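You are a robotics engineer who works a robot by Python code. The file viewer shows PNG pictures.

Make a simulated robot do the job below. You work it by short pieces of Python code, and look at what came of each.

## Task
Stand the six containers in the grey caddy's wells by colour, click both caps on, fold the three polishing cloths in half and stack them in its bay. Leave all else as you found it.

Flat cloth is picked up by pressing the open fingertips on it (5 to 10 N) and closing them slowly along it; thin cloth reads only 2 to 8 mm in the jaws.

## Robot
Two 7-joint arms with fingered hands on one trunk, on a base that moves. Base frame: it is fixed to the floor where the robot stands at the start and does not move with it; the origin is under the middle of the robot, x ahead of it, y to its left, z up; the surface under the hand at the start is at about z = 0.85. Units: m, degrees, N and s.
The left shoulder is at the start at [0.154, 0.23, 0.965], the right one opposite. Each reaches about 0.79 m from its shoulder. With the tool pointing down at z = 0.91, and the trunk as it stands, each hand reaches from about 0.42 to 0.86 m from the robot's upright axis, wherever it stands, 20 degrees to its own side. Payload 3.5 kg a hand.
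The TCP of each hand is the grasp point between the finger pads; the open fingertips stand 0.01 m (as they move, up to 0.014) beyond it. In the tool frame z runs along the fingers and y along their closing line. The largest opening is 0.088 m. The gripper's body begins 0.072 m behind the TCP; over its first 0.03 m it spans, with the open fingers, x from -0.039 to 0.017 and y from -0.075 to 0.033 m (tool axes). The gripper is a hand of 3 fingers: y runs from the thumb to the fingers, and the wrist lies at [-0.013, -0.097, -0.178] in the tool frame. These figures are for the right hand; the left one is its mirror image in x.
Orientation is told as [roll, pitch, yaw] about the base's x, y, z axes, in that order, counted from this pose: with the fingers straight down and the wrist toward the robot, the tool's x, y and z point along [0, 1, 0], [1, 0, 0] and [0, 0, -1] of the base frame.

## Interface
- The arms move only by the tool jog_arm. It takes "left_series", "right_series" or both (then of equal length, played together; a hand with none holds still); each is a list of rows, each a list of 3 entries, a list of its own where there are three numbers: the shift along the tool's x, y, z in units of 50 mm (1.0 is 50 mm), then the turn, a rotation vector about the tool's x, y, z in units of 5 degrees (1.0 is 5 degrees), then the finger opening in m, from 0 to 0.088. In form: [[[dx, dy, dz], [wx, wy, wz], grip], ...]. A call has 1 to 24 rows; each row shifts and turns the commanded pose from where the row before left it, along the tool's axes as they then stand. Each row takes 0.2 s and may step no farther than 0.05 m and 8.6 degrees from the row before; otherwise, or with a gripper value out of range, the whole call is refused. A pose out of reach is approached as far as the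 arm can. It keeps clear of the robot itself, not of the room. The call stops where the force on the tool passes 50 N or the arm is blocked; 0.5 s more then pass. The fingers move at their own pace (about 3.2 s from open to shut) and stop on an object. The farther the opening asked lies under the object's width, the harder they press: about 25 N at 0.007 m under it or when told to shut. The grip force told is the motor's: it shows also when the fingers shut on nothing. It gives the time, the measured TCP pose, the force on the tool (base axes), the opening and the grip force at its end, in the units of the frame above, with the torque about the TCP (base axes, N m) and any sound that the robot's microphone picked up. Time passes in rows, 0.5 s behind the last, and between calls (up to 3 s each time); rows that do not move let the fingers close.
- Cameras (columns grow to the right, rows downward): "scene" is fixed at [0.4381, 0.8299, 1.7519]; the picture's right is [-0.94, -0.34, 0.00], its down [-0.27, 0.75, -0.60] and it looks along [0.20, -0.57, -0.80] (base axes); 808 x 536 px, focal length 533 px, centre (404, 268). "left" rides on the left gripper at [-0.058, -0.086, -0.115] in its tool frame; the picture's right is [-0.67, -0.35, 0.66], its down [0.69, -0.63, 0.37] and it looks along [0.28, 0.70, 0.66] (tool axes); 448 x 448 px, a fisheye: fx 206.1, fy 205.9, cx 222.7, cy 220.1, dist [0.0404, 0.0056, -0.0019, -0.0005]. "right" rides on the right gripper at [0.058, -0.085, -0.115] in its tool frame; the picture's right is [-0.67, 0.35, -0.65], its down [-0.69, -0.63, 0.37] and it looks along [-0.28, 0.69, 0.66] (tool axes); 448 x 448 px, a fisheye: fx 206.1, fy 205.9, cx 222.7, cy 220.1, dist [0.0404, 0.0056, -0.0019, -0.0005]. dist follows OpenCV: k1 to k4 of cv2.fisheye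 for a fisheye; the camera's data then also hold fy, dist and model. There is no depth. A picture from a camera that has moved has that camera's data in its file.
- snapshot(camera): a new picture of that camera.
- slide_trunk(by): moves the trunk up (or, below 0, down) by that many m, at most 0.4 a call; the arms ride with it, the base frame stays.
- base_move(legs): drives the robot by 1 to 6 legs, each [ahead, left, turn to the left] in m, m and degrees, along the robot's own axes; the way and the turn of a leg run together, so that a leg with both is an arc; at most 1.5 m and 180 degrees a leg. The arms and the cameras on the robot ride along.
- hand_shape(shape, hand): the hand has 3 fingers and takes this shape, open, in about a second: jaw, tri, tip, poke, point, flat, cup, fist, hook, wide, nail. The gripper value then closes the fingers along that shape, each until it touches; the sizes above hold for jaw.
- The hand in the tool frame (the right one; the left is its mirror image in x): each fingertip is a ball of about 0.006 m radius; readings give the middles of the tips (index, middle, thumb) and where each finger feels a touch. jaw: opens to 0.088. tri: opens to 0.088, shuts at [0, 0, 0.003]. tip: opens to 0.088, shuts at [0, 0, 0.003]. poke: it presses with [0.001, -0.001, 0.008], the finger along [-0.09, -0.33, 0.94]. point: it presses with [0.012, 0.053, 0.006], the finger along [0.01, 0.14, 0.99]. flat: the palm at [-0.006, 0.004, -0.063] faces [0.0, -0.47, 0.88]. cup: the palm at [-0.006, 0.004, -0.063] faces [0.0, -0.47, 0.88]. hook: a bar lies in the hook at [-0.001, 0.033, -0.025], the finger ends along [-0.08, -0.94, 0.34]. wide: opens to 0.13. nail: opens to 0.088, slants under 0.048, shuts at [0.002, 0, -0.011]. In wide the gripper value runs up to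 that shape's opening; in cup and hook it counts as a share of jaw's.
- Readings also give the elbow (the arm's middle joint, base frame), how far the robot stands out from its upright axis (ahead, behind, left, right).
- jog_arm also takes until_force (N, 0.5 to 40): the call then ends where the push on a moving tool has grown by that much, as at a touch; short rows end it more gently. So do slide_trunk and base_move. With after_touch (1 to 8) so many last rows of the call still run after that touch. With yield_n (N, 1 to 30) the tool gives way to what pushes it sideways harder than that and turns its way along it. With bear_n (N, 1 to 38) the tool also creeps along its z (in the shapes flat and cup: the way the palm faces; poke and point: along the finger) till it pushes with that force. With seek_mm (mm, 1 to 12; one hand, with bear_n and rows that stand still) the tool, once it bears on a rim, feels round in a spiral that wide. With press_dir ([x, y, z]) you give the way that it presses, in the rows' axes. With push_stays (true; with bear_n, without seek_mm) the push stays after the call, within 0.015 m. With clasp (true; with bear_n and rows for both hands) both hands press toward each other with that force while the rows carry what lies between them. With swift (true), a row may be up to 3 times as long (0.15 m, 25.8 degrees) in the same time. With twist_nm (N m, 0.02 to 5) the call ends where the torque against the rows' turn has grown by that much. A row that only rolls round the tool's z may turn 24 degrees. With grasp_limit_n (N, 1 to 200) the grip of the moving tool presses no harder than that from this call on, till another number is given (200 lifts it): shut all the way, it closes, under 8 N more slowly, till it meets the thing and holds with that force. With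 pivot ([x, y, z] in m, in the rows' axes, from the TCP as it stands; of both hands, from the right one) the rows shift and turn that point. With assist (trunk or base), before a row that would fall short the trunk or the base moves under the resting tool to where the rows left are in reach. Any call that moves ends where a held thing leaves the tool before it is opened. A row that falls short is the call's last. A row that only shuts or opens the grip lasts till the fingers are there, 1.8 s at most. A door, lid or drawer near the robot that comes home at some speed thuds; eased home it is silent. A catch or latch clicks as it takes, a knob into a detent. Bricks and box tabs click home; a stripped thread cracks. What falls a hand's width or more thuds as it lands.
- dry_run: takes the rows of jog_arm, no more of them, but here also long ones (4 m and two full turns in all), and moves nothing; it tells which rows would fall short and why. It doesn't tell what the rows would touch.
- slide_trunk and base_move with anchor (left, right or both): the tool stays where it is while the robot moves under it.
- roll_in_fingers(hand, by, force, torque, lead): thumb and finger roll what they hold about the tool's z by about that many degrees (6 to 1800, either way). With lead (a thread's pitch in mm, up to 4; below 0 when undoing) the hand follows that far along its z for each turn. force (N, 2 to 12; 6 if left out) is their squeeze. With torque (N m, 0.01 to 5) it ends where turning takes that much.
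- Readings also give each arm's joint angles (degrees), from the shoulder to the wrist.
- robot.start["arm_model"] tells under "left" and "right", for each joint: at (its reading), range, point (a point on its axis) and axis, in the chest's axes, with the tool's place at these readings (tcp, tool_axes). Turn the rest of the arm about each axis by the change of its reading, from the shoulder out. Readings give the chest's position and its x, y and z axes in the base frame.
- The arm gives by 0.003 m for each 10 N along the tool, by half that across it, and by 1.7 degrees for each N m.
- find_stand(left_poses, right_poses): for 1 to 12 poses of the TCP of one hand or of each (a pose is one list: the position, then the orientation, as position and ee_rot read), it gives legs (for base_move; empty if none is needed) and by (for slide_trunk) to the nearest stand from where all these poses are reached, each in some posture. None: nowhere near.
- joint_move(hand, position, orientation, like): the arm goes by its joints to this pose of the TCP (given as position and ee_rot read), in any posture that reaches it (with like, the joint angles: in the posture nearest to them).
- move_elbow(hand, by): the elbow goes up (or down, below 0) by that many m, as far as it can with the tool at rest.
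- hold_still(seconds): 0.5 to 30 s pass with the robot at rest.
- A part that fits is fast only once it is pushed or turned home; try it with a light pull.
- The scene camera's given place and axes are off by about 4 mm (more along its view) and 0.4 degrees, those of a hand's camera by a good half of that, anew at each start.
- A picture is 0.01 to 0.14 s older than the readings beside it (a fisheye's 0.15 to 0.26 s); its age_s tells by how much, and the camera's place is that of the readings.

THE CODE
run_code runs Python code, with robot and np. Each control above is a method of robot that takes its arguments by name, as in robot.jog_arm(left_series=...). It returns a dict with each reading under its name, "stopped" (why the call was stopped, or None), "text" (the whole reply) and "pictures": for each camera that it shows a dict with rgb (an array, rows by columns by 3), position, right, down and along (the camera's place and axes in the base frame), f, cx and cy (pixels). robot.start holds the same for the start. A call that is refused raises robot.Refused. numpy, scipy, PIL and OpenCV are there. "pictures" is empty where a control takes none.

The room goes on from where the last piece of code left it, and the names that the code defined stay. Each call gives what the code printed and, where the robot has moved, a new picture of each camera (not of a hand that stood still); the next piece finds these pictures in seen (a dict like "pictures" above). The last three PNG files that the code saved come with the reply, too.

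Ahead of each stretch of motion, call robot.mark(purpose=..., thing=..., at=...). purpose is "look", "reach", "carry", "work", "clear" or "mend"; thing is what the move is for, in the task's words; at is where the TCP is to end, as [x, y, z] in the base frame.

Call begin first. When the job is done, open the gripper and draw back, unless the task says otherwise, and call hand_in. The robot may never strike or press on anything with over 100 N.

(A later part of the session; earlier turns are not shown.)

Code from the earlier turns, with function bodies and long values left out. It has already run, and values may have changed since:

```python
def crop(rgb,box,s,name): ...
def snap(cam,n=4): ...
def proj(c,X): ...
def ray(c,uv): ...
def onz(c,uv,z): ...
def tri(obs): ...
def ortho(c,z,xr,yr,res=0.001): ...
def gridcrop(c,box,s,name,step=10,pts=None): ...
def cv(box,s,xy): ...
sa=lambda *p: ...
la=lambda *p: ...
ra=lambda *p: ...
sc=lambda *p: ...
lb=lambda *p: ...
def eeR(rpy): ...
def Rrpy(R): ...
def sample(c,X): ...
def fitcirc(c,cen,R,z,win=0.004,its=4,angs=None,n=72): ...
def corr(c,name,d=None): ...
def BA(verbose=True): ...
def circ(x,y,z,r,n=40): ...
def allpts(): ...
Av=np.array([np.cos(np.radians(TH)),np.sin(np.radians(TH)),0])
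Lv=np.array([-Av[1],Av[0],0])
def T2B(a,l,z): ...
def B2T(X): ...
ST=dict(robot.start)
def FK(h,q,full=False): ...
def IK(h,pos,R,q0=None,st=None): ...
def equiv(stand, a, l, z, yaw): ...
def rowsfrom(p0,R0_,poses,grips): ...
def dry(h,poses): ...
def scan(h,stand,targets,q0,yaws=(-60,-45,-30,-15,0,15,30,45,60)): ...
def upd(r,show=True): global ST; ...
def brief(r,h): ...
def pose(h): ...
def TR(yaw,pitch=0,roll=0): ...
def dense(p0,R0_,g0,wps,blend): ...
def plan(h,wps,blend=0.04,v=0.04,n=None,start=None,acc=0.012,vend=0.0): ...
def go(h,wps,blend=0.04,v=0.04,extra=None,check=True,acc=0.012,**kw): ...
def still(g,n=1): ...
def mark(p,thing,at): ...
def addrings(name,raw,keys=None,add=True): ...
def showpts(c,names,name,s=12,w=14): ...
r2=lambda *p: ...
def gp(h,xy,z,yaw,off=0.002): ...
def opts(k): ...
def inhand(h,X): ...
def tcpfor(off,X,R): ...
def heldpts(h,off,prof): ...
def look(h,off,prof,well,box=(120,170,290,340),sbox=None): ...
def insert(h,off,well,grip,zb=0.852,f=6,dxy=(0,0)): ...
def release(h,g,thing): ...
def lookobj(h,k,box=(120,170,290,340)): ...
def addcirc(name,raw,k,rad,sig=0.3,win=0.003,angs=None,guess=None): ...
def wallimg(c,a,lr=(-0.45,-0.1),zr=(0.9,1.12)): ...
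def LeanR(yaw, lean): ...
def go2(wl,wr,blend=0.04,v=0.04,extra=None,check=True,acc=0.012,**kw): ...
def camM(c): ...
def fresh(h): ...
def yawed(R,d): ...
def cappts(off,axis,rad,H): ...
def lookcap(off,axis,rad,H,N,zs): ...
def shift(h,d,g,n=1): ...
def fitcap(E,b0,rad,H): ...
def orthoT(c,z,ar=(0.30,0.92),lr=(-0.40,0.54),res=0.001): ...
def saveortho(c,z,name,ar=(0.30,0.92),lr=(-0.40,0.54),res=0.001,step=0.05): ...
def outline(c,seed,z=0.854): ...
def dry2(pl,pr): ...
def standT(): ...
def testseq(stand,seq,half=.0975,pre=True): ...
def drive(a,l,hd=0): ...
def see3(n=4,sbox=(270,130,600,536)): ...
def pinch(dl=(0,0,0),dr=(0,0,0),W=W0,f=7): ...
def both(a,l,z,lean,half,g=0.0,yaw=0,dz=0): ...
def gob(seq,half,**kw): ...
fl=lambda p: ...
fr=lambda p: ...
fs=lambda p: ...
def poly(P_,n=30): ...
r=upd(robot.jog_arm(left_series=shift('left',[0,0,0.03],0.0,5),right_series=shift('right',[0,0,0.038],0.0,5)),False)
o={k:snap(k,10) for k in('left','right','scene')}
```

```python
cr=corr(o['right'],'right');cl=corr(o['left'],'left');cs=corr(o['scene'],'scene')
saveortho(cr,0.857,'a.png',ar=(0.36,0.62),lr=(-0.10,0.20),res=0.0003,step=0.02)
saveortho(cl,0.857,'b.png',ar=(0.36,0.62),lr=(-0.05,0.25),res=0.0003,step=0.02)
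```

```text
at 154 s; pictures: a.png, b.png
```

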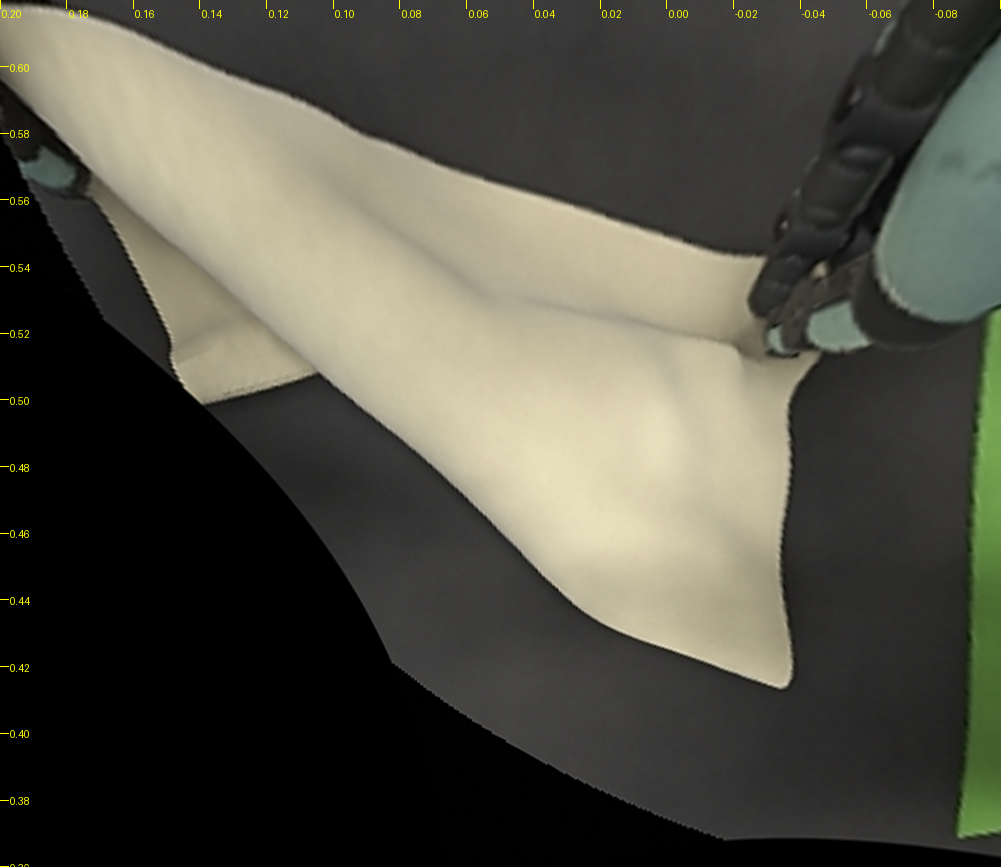

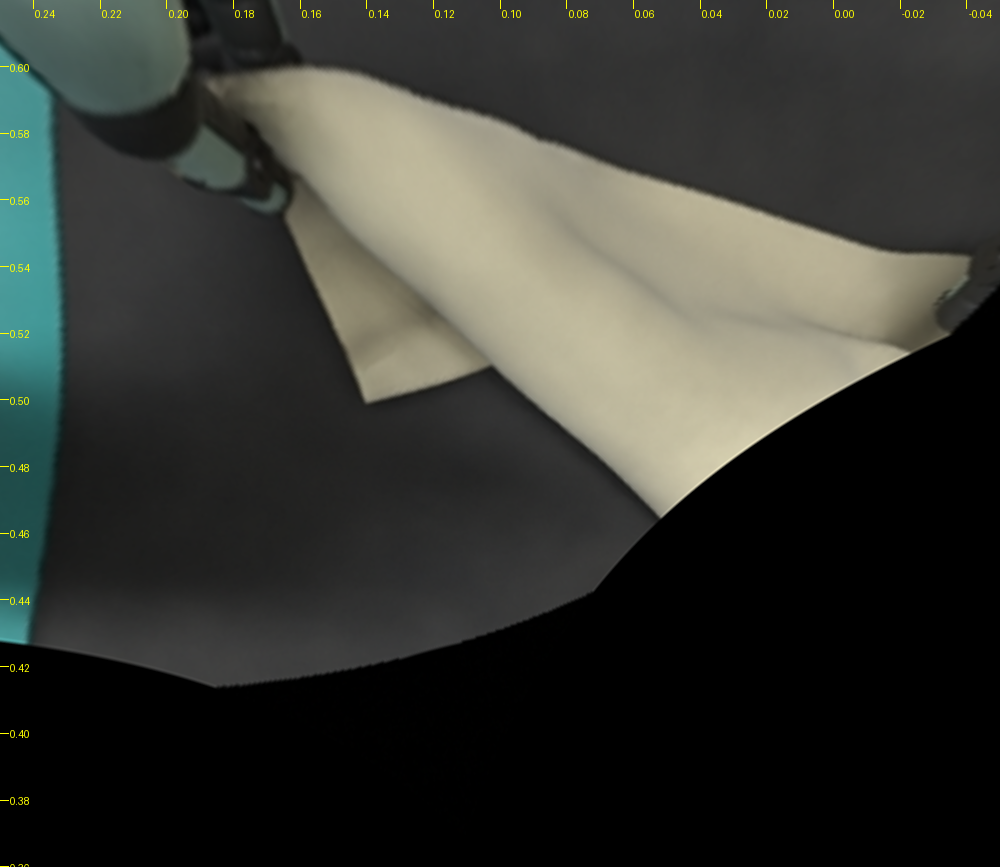

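```python
tgt=T2B(0.422,-0.016,0.870)
mark('mend','cream polishing cloth',tgt)
r=go('right',[(T2B(0.495,-0.024,0.900),TR(-13),0.07),(T2B(0.425,-0.016,0.897),TR(-12),0.07),(tgt,TR(-12),0.07)],blend=0.02,v=0.015,acc=0.006)
print(r['right_fingertips'])
o=see3(3)
```

```text
Traceback (most recent call last):
  File "code76", line 3, in <module>
    r=go('right',[(T2B(0.495,-0.024,0.900),TR(-13),0.07),(T2B(0.425,-0.016,0.897),TR(-12),0.07),(tgt,TR(-12),0.07)],blend=0.02,v=0.015,acc=0.006)
  File "code13", line 48, in go
    if 'every row is in reach' not in t: raise RuntimeError(t)
                                         ^^^^^^^^^^^^^^^^^^^^^
RuntimeError: right hand would fall short: row 8, 9, 10 (row 8: joint 4, 5 at its end (1 is at the shoulder); short by 0.014 m and 0.0 degrees; another posture of the arm reaches the last pose; with assist the robot looks for a place from which the rows are in reach)
right fingertips at the last pose, as now bent (base frame): [[0.418, 0.091, 0.867], [0.417, 0.076, 0.867], [0.411, 0.086, 0.868]]
at 154 s; pictures: scene
```

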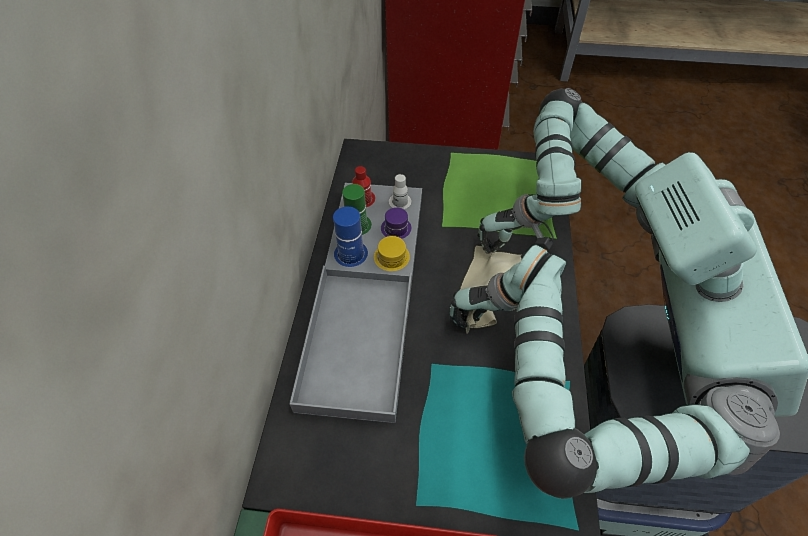

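```python
for yaw,ln,a in((0,0,.422),(10,0,.422),(-5,0,.422),(0,-8,.422),(-10,-10,.422),(-12,0,.45),(0,0,.44)):
    rows,_=plan('right',[(T2B(0.495,-0.024,0.900),TR(-13),0.07),(T2B(a+.003,-0.016,0.897),LeanR(yaw,ln),0.07),(T2B(a,-0.016,0.858),LeanR(yaw,ln),0.07)],0.02,0.015,acc=0.006)
    print(yaw,ln,a,robot.dry_run(right_series=rows)['text'].split('\n')[0][:200])
for j in robot.start['arm_model']['right']['joints'] if 'joints' in robot.start['arm_model']['right'] else robot.start['arm_model']['right'].items(): print(j)
```

```text
0 0 0.422 right hand would fall short: row 7, 8, 9, 10 (row 7: joint 4 at its end (1 is at the shoulder); short by 0.013 m and 3.0 degrees; the last pose is in reach with the trunk moved by -0.05 m; with assist
10 0 0.422 right hand would fall short: row 7, 8, 9, 10 (row 7: joint 4, 5 at its end (1 is at the shoulder); short by 0.013 m and 4.0 degrees; the last pose is in reach with the trunk moved by -0.05 m; with ass
-5 0 0.422 right hand would fall short: row 7, 8, 9, 10 (row 7: joint 4, 5 at its end (1 is at the shoulder); short by 0.01 m and 1.0 degrees; the last pose is in reach with the trunk moved by -0.05 m; with assi
0 -8 0.422 right hand would fall short: row 9, 10 (row 9: joint 4, 5 at its end (1 is at the shoulder); short by 0.006 m and 0.0 degrees; another posture of the arm reaches the last pose; with assist the robot l
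-10 -10 0.422 every row is in reach
-12 0 0.45 right hand would fall short: row 8, 10 (row 8: joint 4, 5 at its end (1 is at the shoulder); short by 0.007 m and 0.0 degrees; another posture of the arm reaches the last pose; with assist the robot l
0 0 0.44 right hand would fall short: row 7, 8, 9 (row 7: joint 4 at its end (1 is at the shoulder); short by 0.012 m and 1.0 degrees; another posture of the arm reaches the last pose; with assist the robot lo
('at', [139.27, 83.09, -64.45, 116.26, -125.12, 121.97, -156.45])
('range', [[-66.0, 170.0], [-23.0, 147.0], [-147.0, 147.0], [2.0, 144.0], [-164.0, 164.0], [-164.0, 164.0], [-172.0, 172.0]])
('point', [[0.0354, -0.1732, -0.0002], [0.0482, -0.2302, 0.0333], [0.072, -0.3008, 0.0845], [0.1337, -0.4474, 0.2258], [0.1494, -0.3773, 0.2893], [0.1628, -0.2022, 0.3726], [0.211, -0.2022, 0.3461]])
('axis', [[-0.0013, -0.9554, 0.2953], [0.7607, -0.1926, -0.6199], [0.2639, -0.7807, 0.5665], [-0.9421, -0.0826, 0.3251], [0.0689, 0.9009, 0.4285], [0.2713, 0.7935, -0.5447], [0.8759, -0.0004, -0.4826]])
('slides', [False, False, False, False, False, False, False])
('tcp', [0.324, -0.1896, 0.25])
('tool_axes', [[0.0002, 1.0, -0.0004], [0.9125, -0.0001, 0.4091], [0.4091, -0.0005, -0.9125]])
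at 154 s; pictures: scene
```

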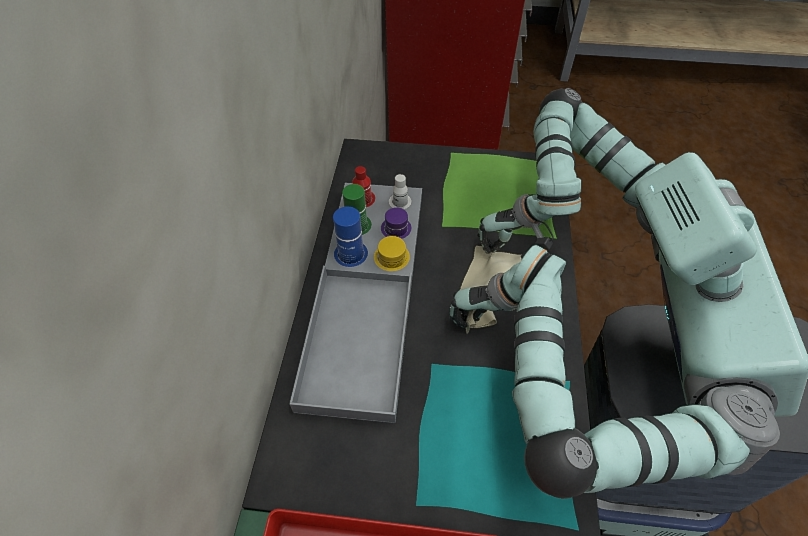

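```python
tgt=T2B(0.422,-0.016,0.870)
mark('mend','cream polishing cloth',tgt)
r=upd(robot.base_move(legs=[[-0.055,0,0]],anchor='left'),False);print(standT());brief(r,'left');brief(r,'right')
p=B2T(pose('right')[0])
r=go('right',[(T2B(p[0]-0.015,-0.022,0.893),TR(-13),0.07),(T2B(0.423,-0.016,0.890),TR(-12),0.07),(tgt,TR(-12),0.07)],blend=0.012,v=0.010,acc=0.006)
print(r['right_fingertips'])
o=see3(3)
```

```text
[-0.0459  0.1261]
t 155.8 stop None left T [0.5604 0.1587 0.8844] rot [-0.1 -0.1 -0.2] F [-0.8, -0.5, -0.6] open 0.0 gf 11.9 q [118.1, 49.2, -68.5, 103.3, 101.9, -110.1, 115.1]
t 155.8 stop None right T [ 0.4589 -0.0243  0.8787] rot [  0.1   0.3 -14. ] F [1.3, -0.9, -1.9] open 0.0 gf 2.9 q [114.5, 71.8, -63.9, 133.6, -149.5, 124.9, -124.7]
t 157.9 stop None right T [ 0.4213 -0.0161  0.87  ] rot [ -0.1   0.  -11.9] F [1.2, 0.5, -0.3] open 0.0706 gf 0.0 q [115.4, 71.2, -63.8, 141.2, -149.2, 127.3, -120.1]
   > right joints allow a turn about the tool's z of: [80.0, -60.0]
   rows 8 err [-0.0007 -0.0003  0.    ]
[[0.005, 0.0411, 0.0048], [-0.009, 0.0413, 0.0029], [0.0006, -0.0422, 0.0026]]
at 158 s; pictures: scene, right, a.png, b.png
```

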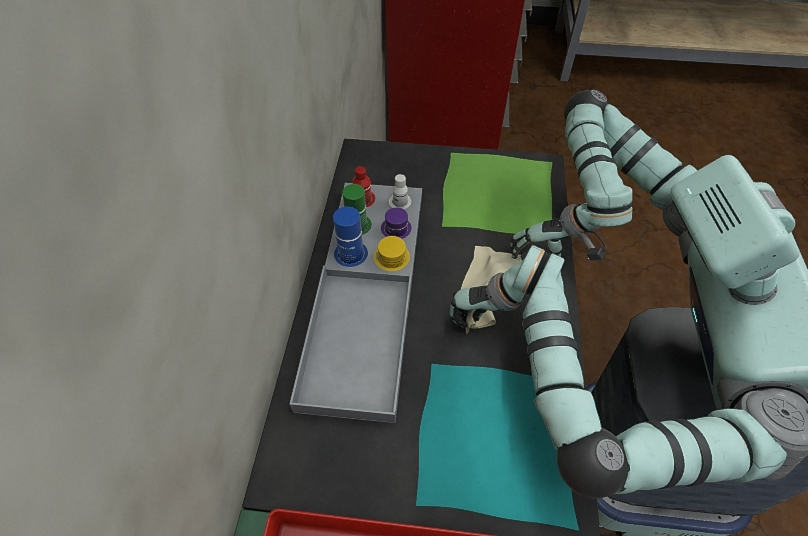

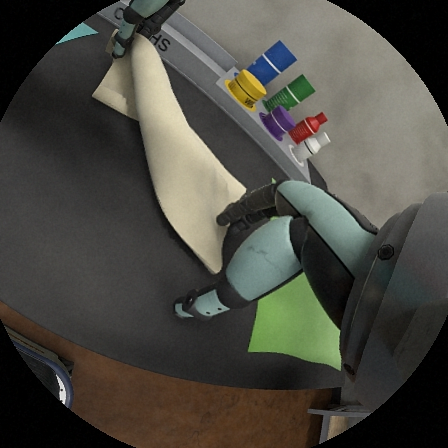

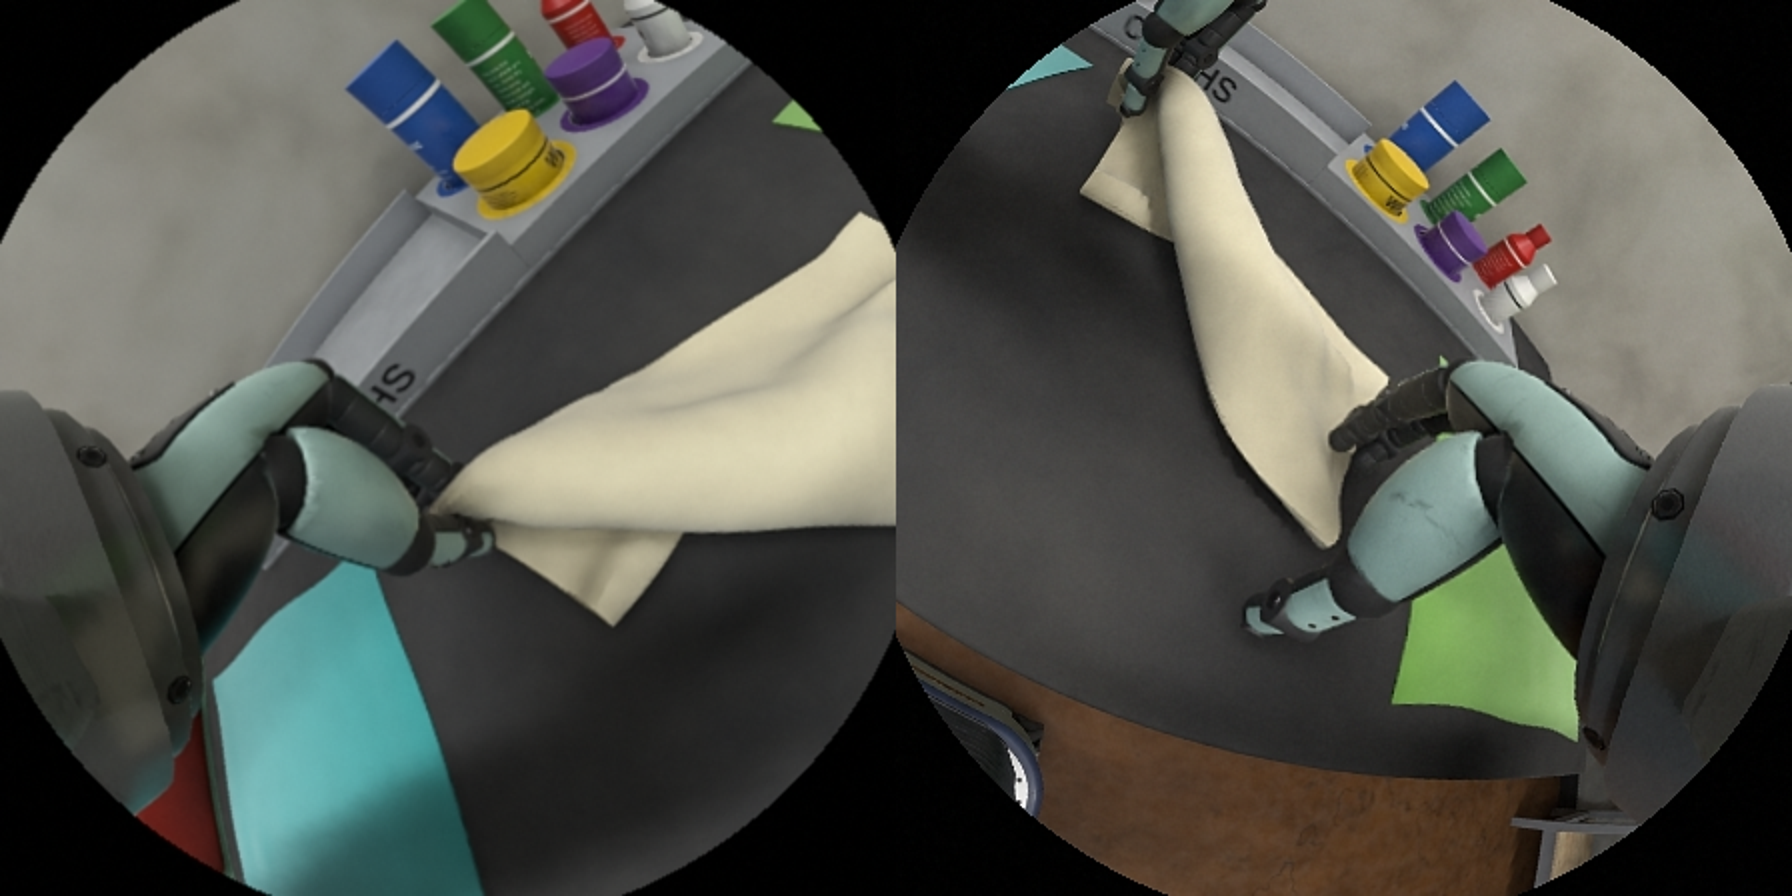

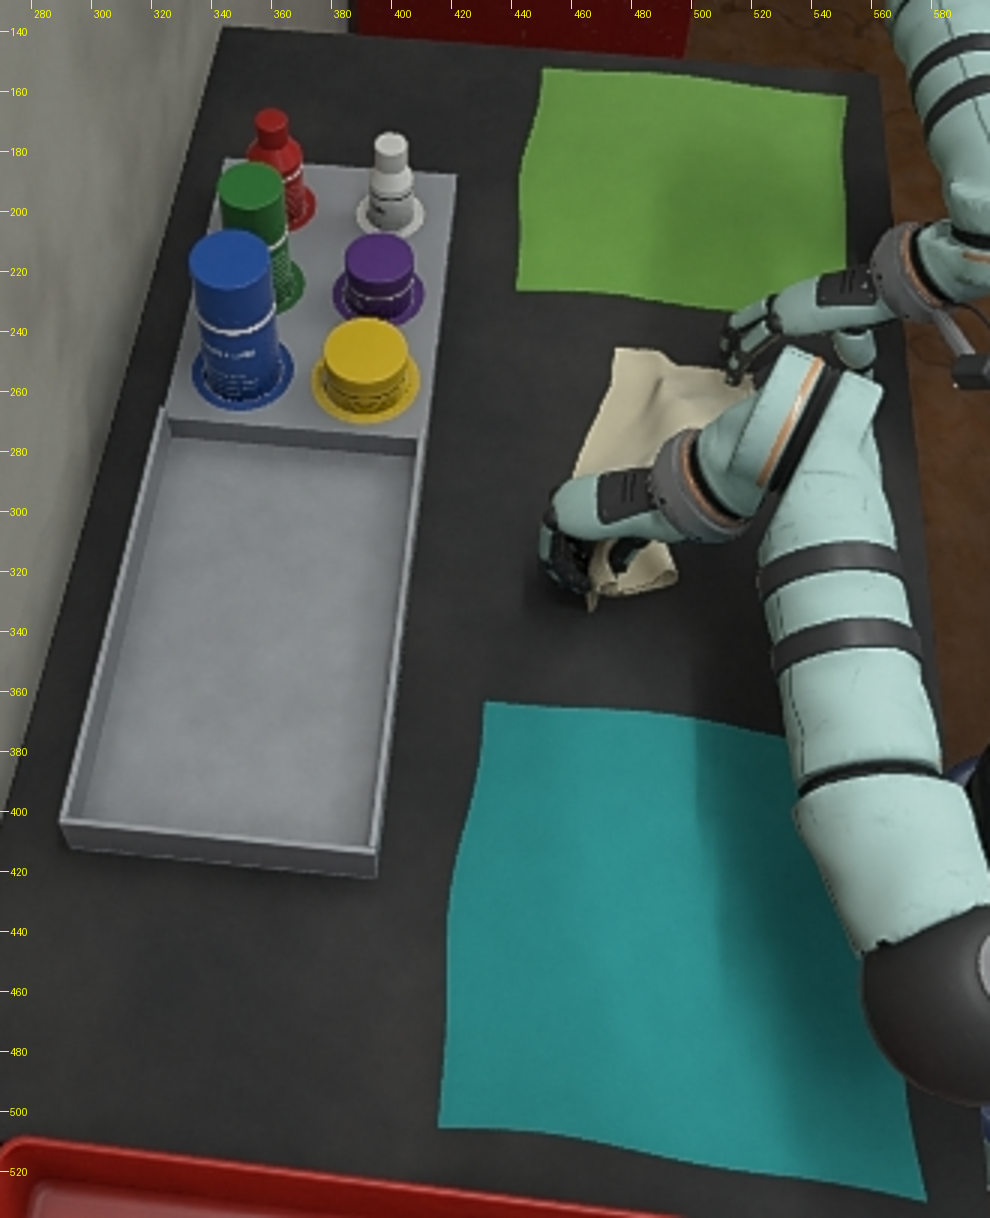

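```python
mark('mend','cream polishing cloth',T2B(0.422,-0.011,0.860))
rows=shift('right',Lv*0.005+np.array([0,0,-0.006]),0.07,1)+still(0.07,4)+still(0.0,2)
r=upd(robot.jog_arm(right_series=rows,bear_n=6,grasp_limit_n=12),False);brief(r,'right');print(r['right_fingertips'])
o=see3(3)
gridcrop(o['right'],(150,170,290,310),7,'c.png')
```

```text
t 163.6 stop None right T [ 0.423  -0.0111  0.861 ] rot [  0.   -0.6 -11.9] F [4.7, 0.6, 6.6] open 0.0139 gf 11.8 q [114.9, 69.8, -65.4, 141.6, -151.5, 127.2, -118.4]
   > right joints allow a turn about the tool's z of: [70.0, -60.0]
[[0.0046, 0.0268, 0.0029], [-0.0092, 0.0271, 0.0025], [0.0013, 0.0137, -0.0026]]
at 164 s; pictures: scene, right, a.png, b.png, c.png
```

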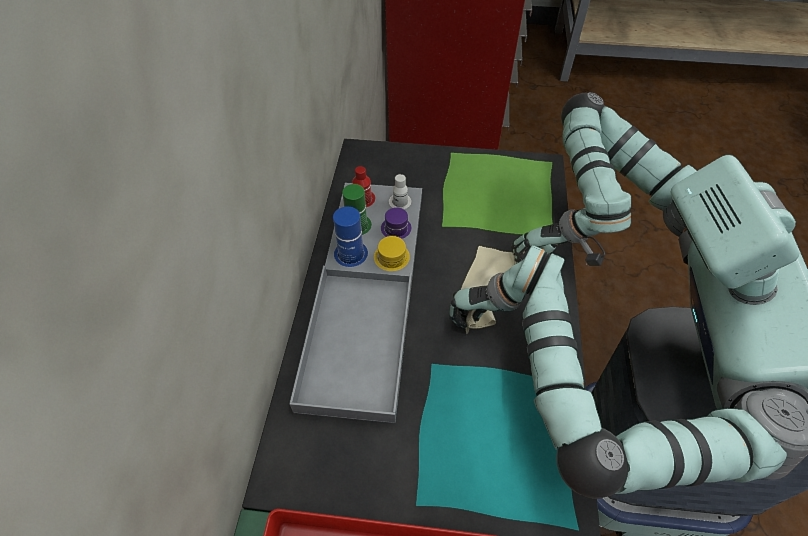

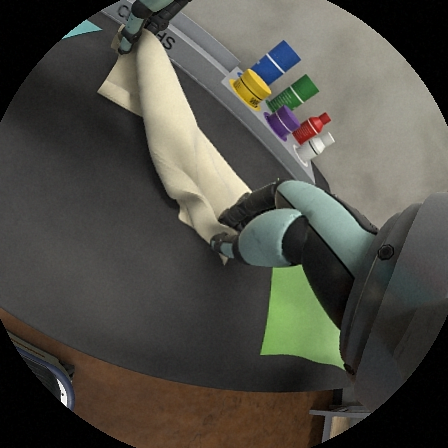

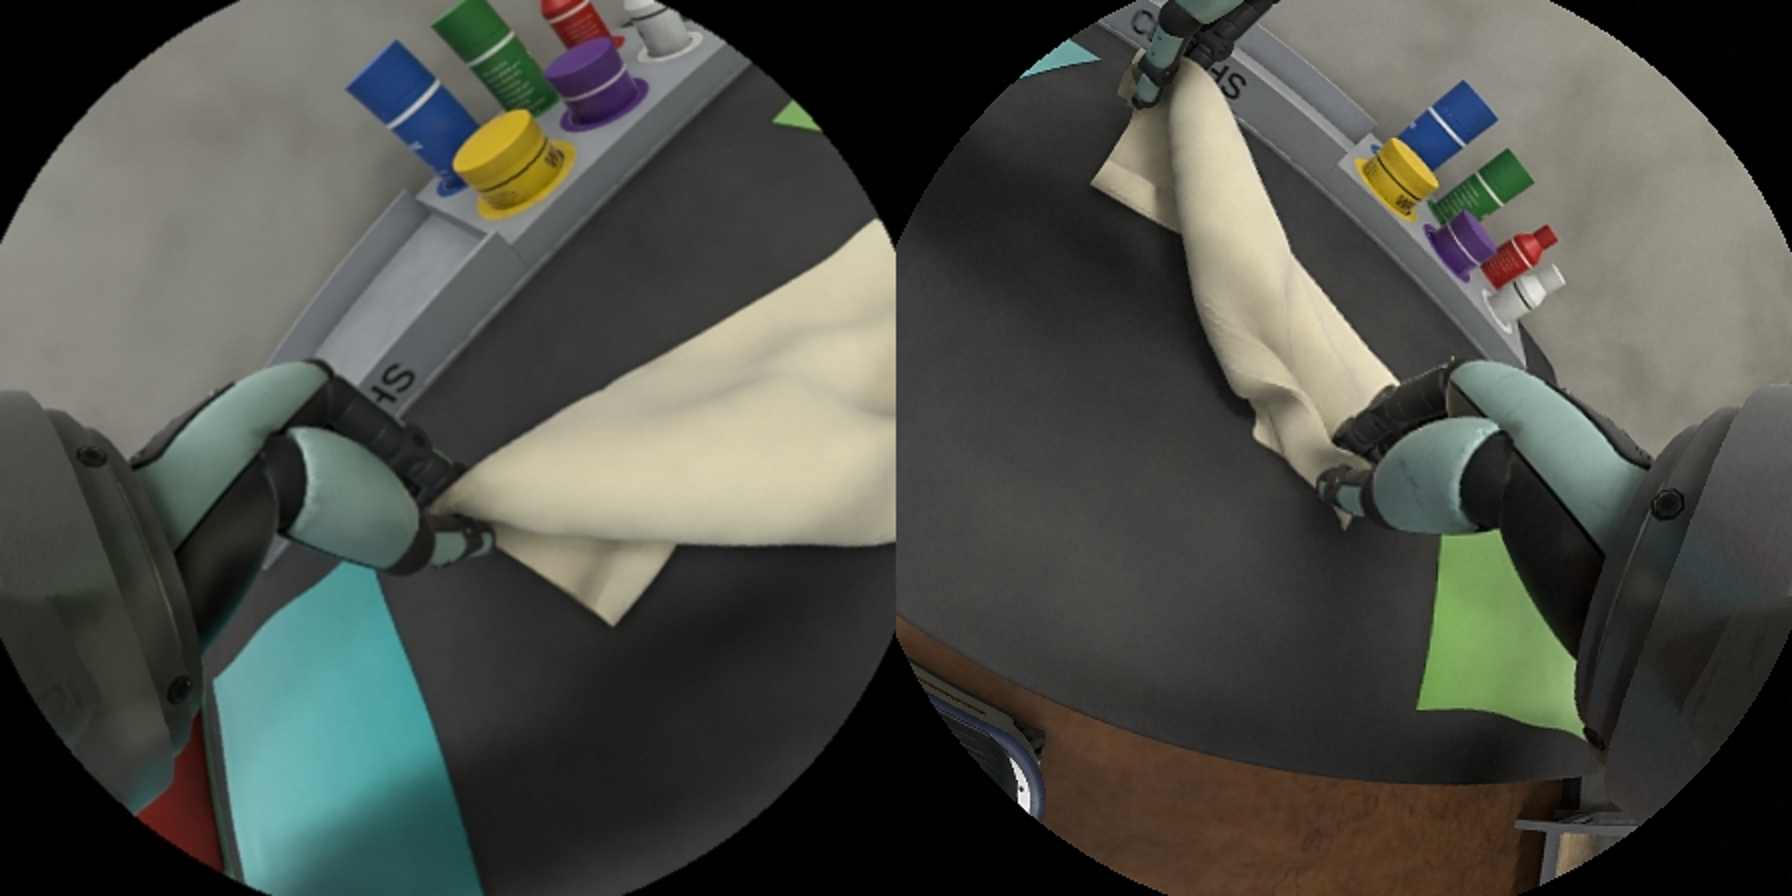

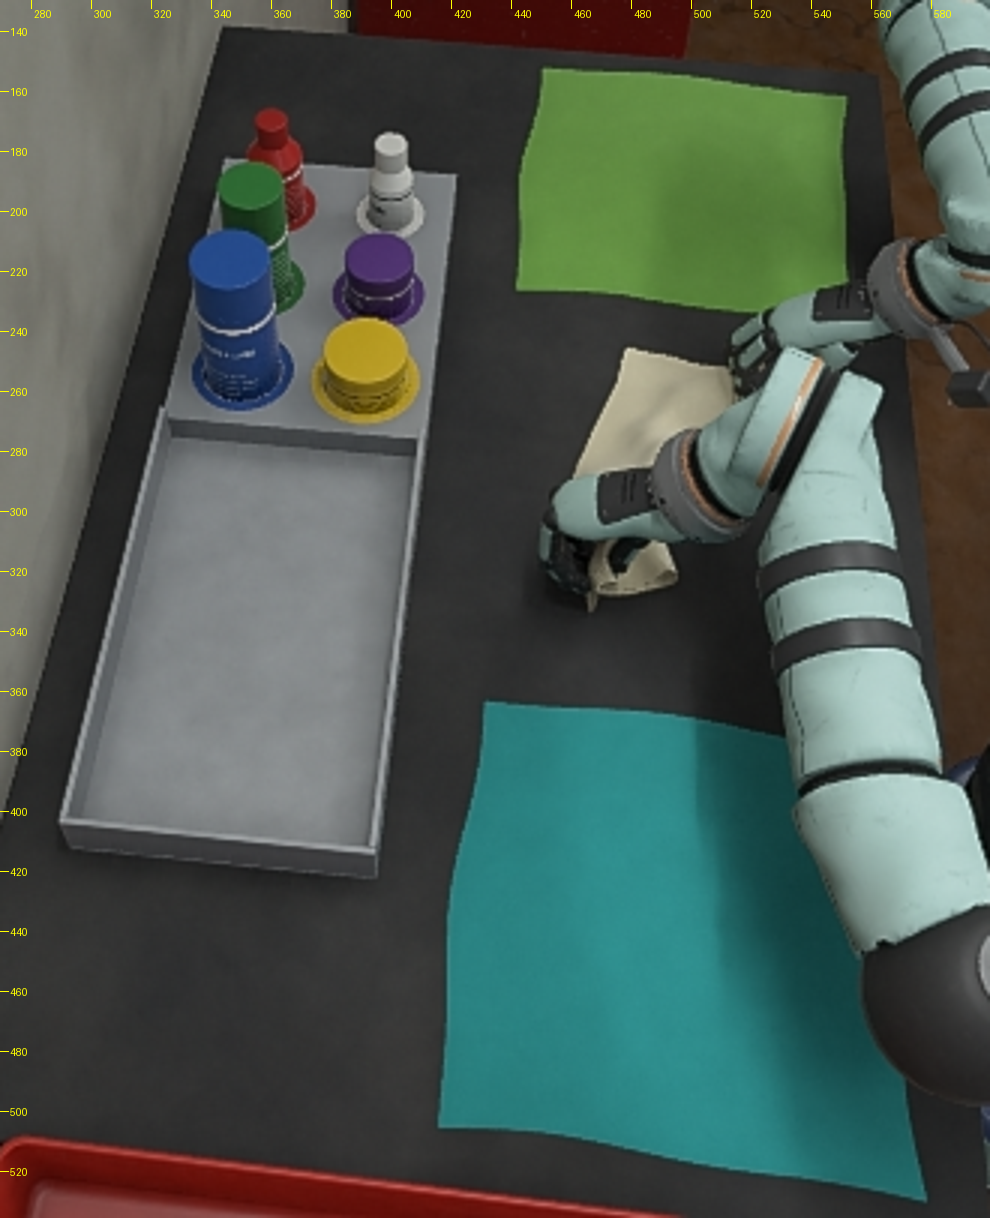

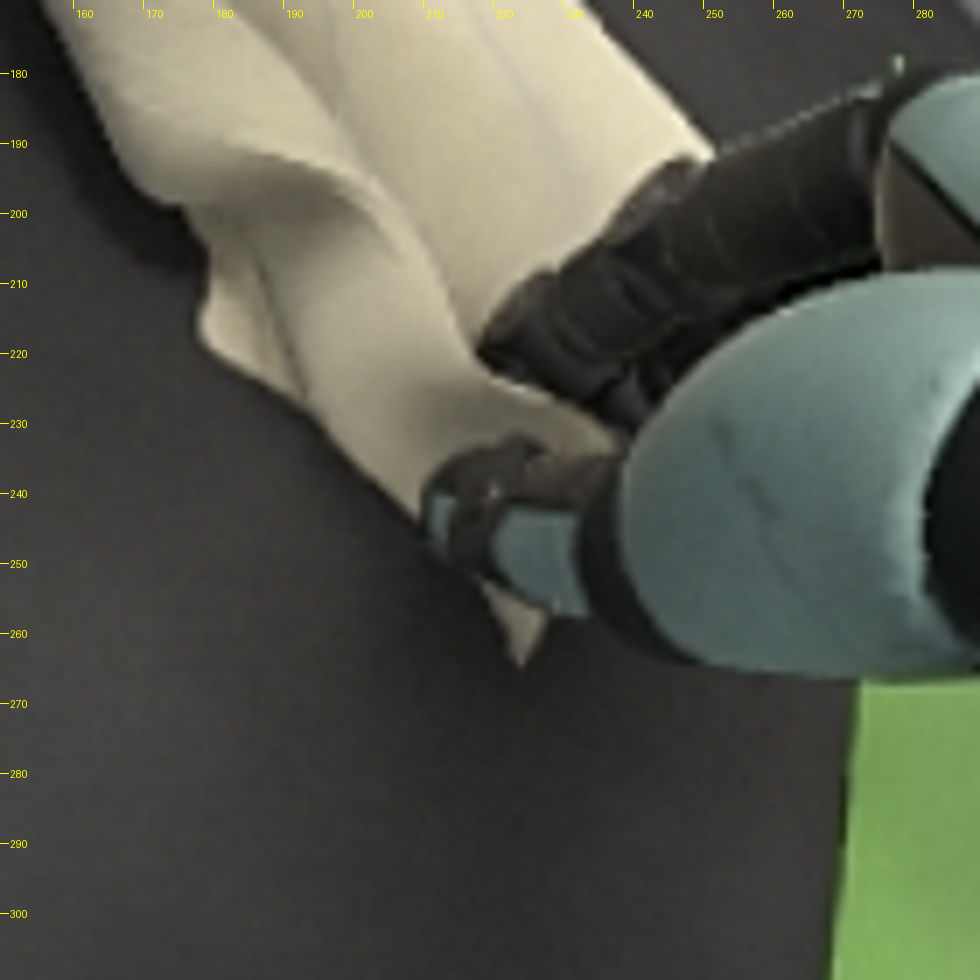

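```python
mark('mend','cream polishing cloth',T2B(0.43,-0.011,0.882))
rows=shift('right',[0,0,0.003],0.0,1)+still(0.0,4)+shift('right',np.array([0,0,0.006])+Av*0.002,0.0,2)+still(0.0,2)+shift('right',np.array([0,0,0.015])+Av*0.008,0.0,3)
r=upd(robot.jog_arm(right_series=rows),False);brief(r,'right');print(r['right_fingertips'])
o=see3(3)
gridcrop(o['right'],(150,170,290,310),7,'c.png')
```

```text
t 166.4 stop None right T [ 0.4314 -0.0109  0.8821] rot [ -0.1   0.  -12. ] F [0.7, 2.7, -1.9] open 0.0112 gf 12.0 q [117.5, 70.4, -64.2, 138.1, -148.1, 127.1, -121.8]
   > right joints allow a turn about the tool's z of: [70.0, -60.0]
[[0.0054, 0.0246, 0.0031], [-0.0097, 0.0252, 0.0025], [0.0016, 0.012, -0.0024]]
at 166 s; pictures: scene, right, a.png, b.png, c.png
```

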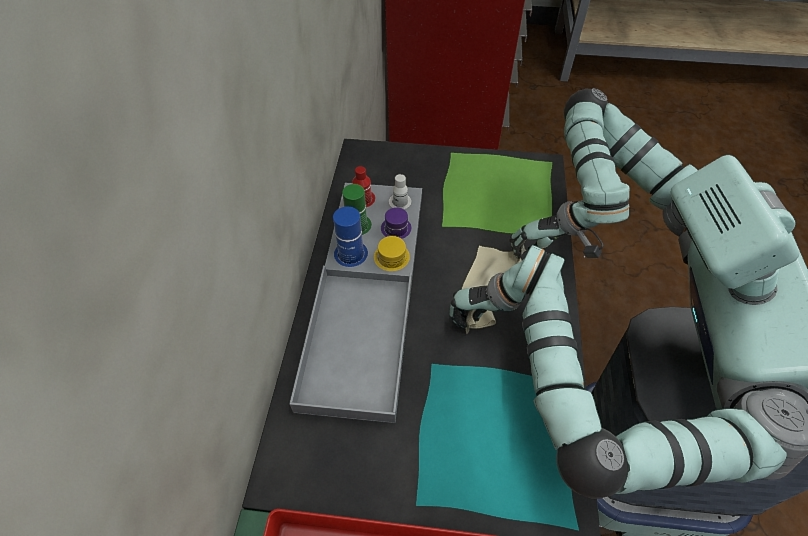

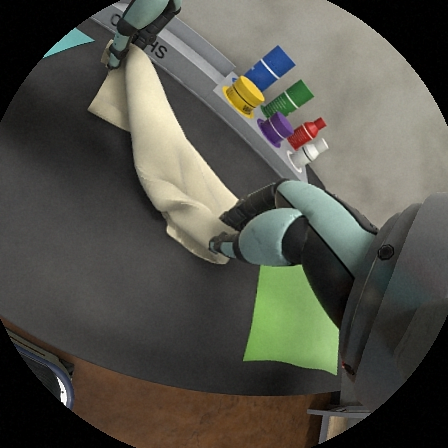

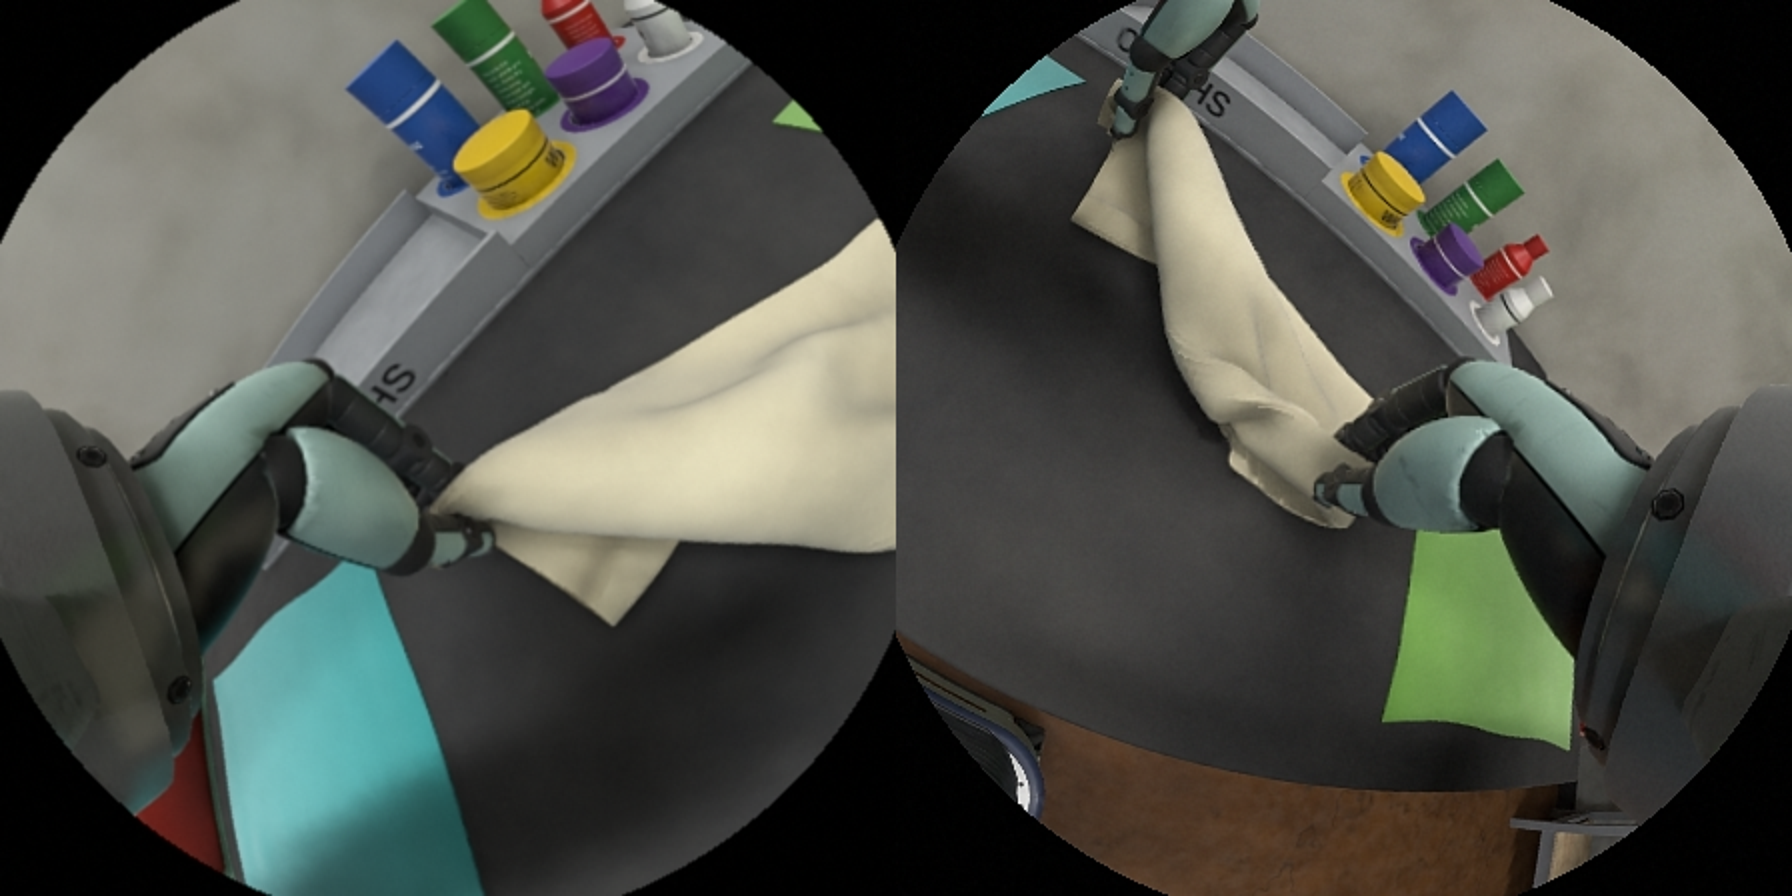

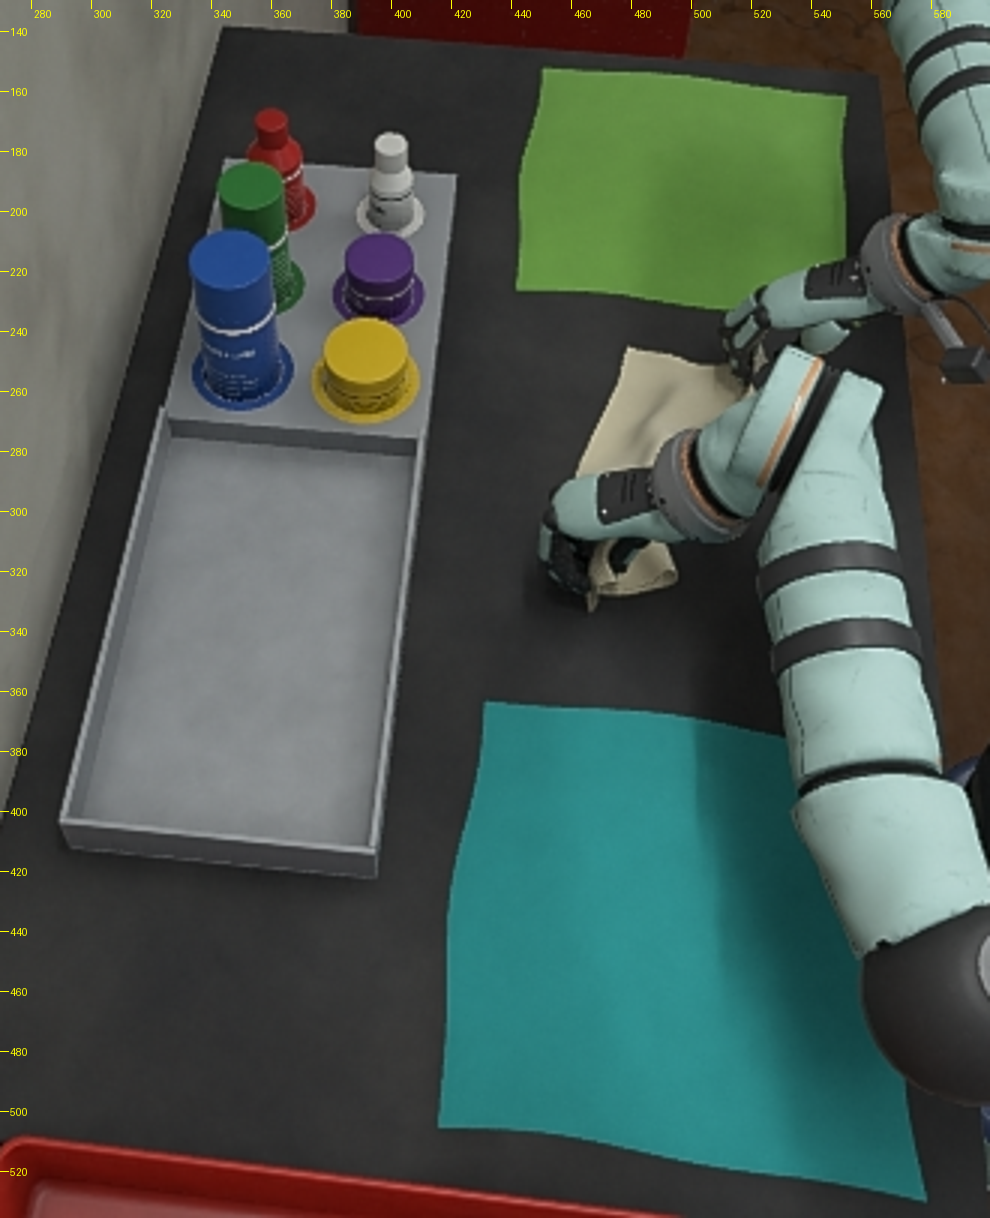

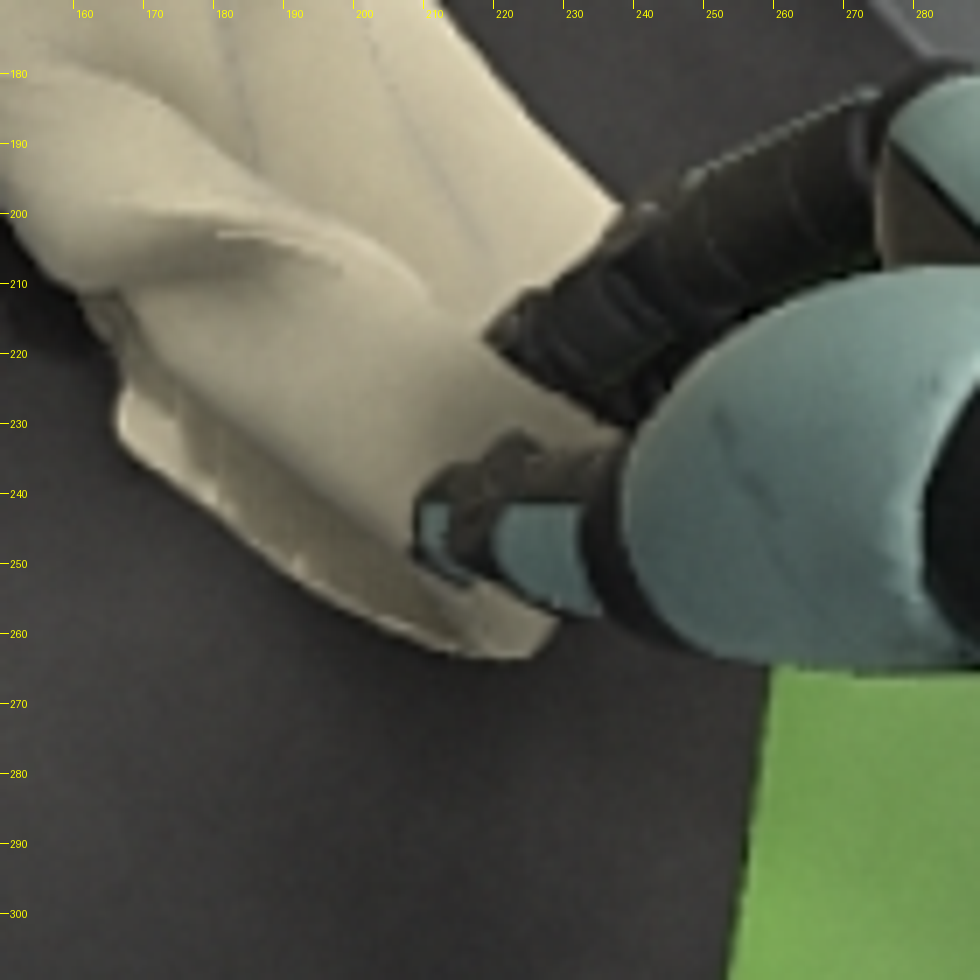

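```python
mark('mend','cream polishing cloth',T2B(0.555,0.19,0.872))
wl=[(T2B(0.515,0.185,0.945),TR(0),0.0),(T2B(0.520,0.190,0.915),TR(0),0.0),(T2B(0.555,0.190,0.872),TR(0),0.0)]
wr=[(T2B(0.434,-0.011,0.905),TR(-8),0.0),(T2B(0.440,-0.012,0.895),TR(-5),0.0),(T2B(0.458,-0.012,0.880),TR(-2),0.0)]
r=go2(wl,wr,blend=0.015,v=0.018,acc=0.006)
print(r['left_fingertips'],r['right_fingertips'])
o=see3(3)
```

```text
t 169.0 stop None left T [0.5549 0.1898 0.8716] rot [-0.1  0.1 -0.1] F [-1.7, -1.4, -0.2] open 0.0 gf 11.2 q [115.3, 54.8, -68.4, 108.6, 100.5, -107.8, 113.8]
   > left joints allow a turn about the tool's z of: [130.0, -80.0]
   > right joints allow a turn about the tool's z of: [330.0, -40.0]
t 169.0 stop None right T [ 0.4585 -0.0123  0.8798] rot [ 0.   0.  -1.9] F [-1.5, 0.2, -0.9] open 0.0112 gf 11.9 q [112.1, 73.1, -61.3, 134.3, -144.6, 114.8, -130.1]
   > left joints allow a turn about the tool's z of: [130.0, -80.0]
   > right joints allow a turn about the tool's z of: [330.0, -40.0]
   rows 12 err [-0.     -0.0002 -0.0004] [ 0.0005 -0.0002 -0.0002]
[[-0.0067, 0.0, 0.0034], [0.0096, 0.0035, 0.0042], [0.0003, -0.0107, 0.0041]] [[0.0054, 0.0246, 0.0031], [-0.0097, 0.0252, 0.0025], [0.0016, 0.012, -0.0024]]
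at 169 s; pictures: scene, right, left, a.png, b.png
```

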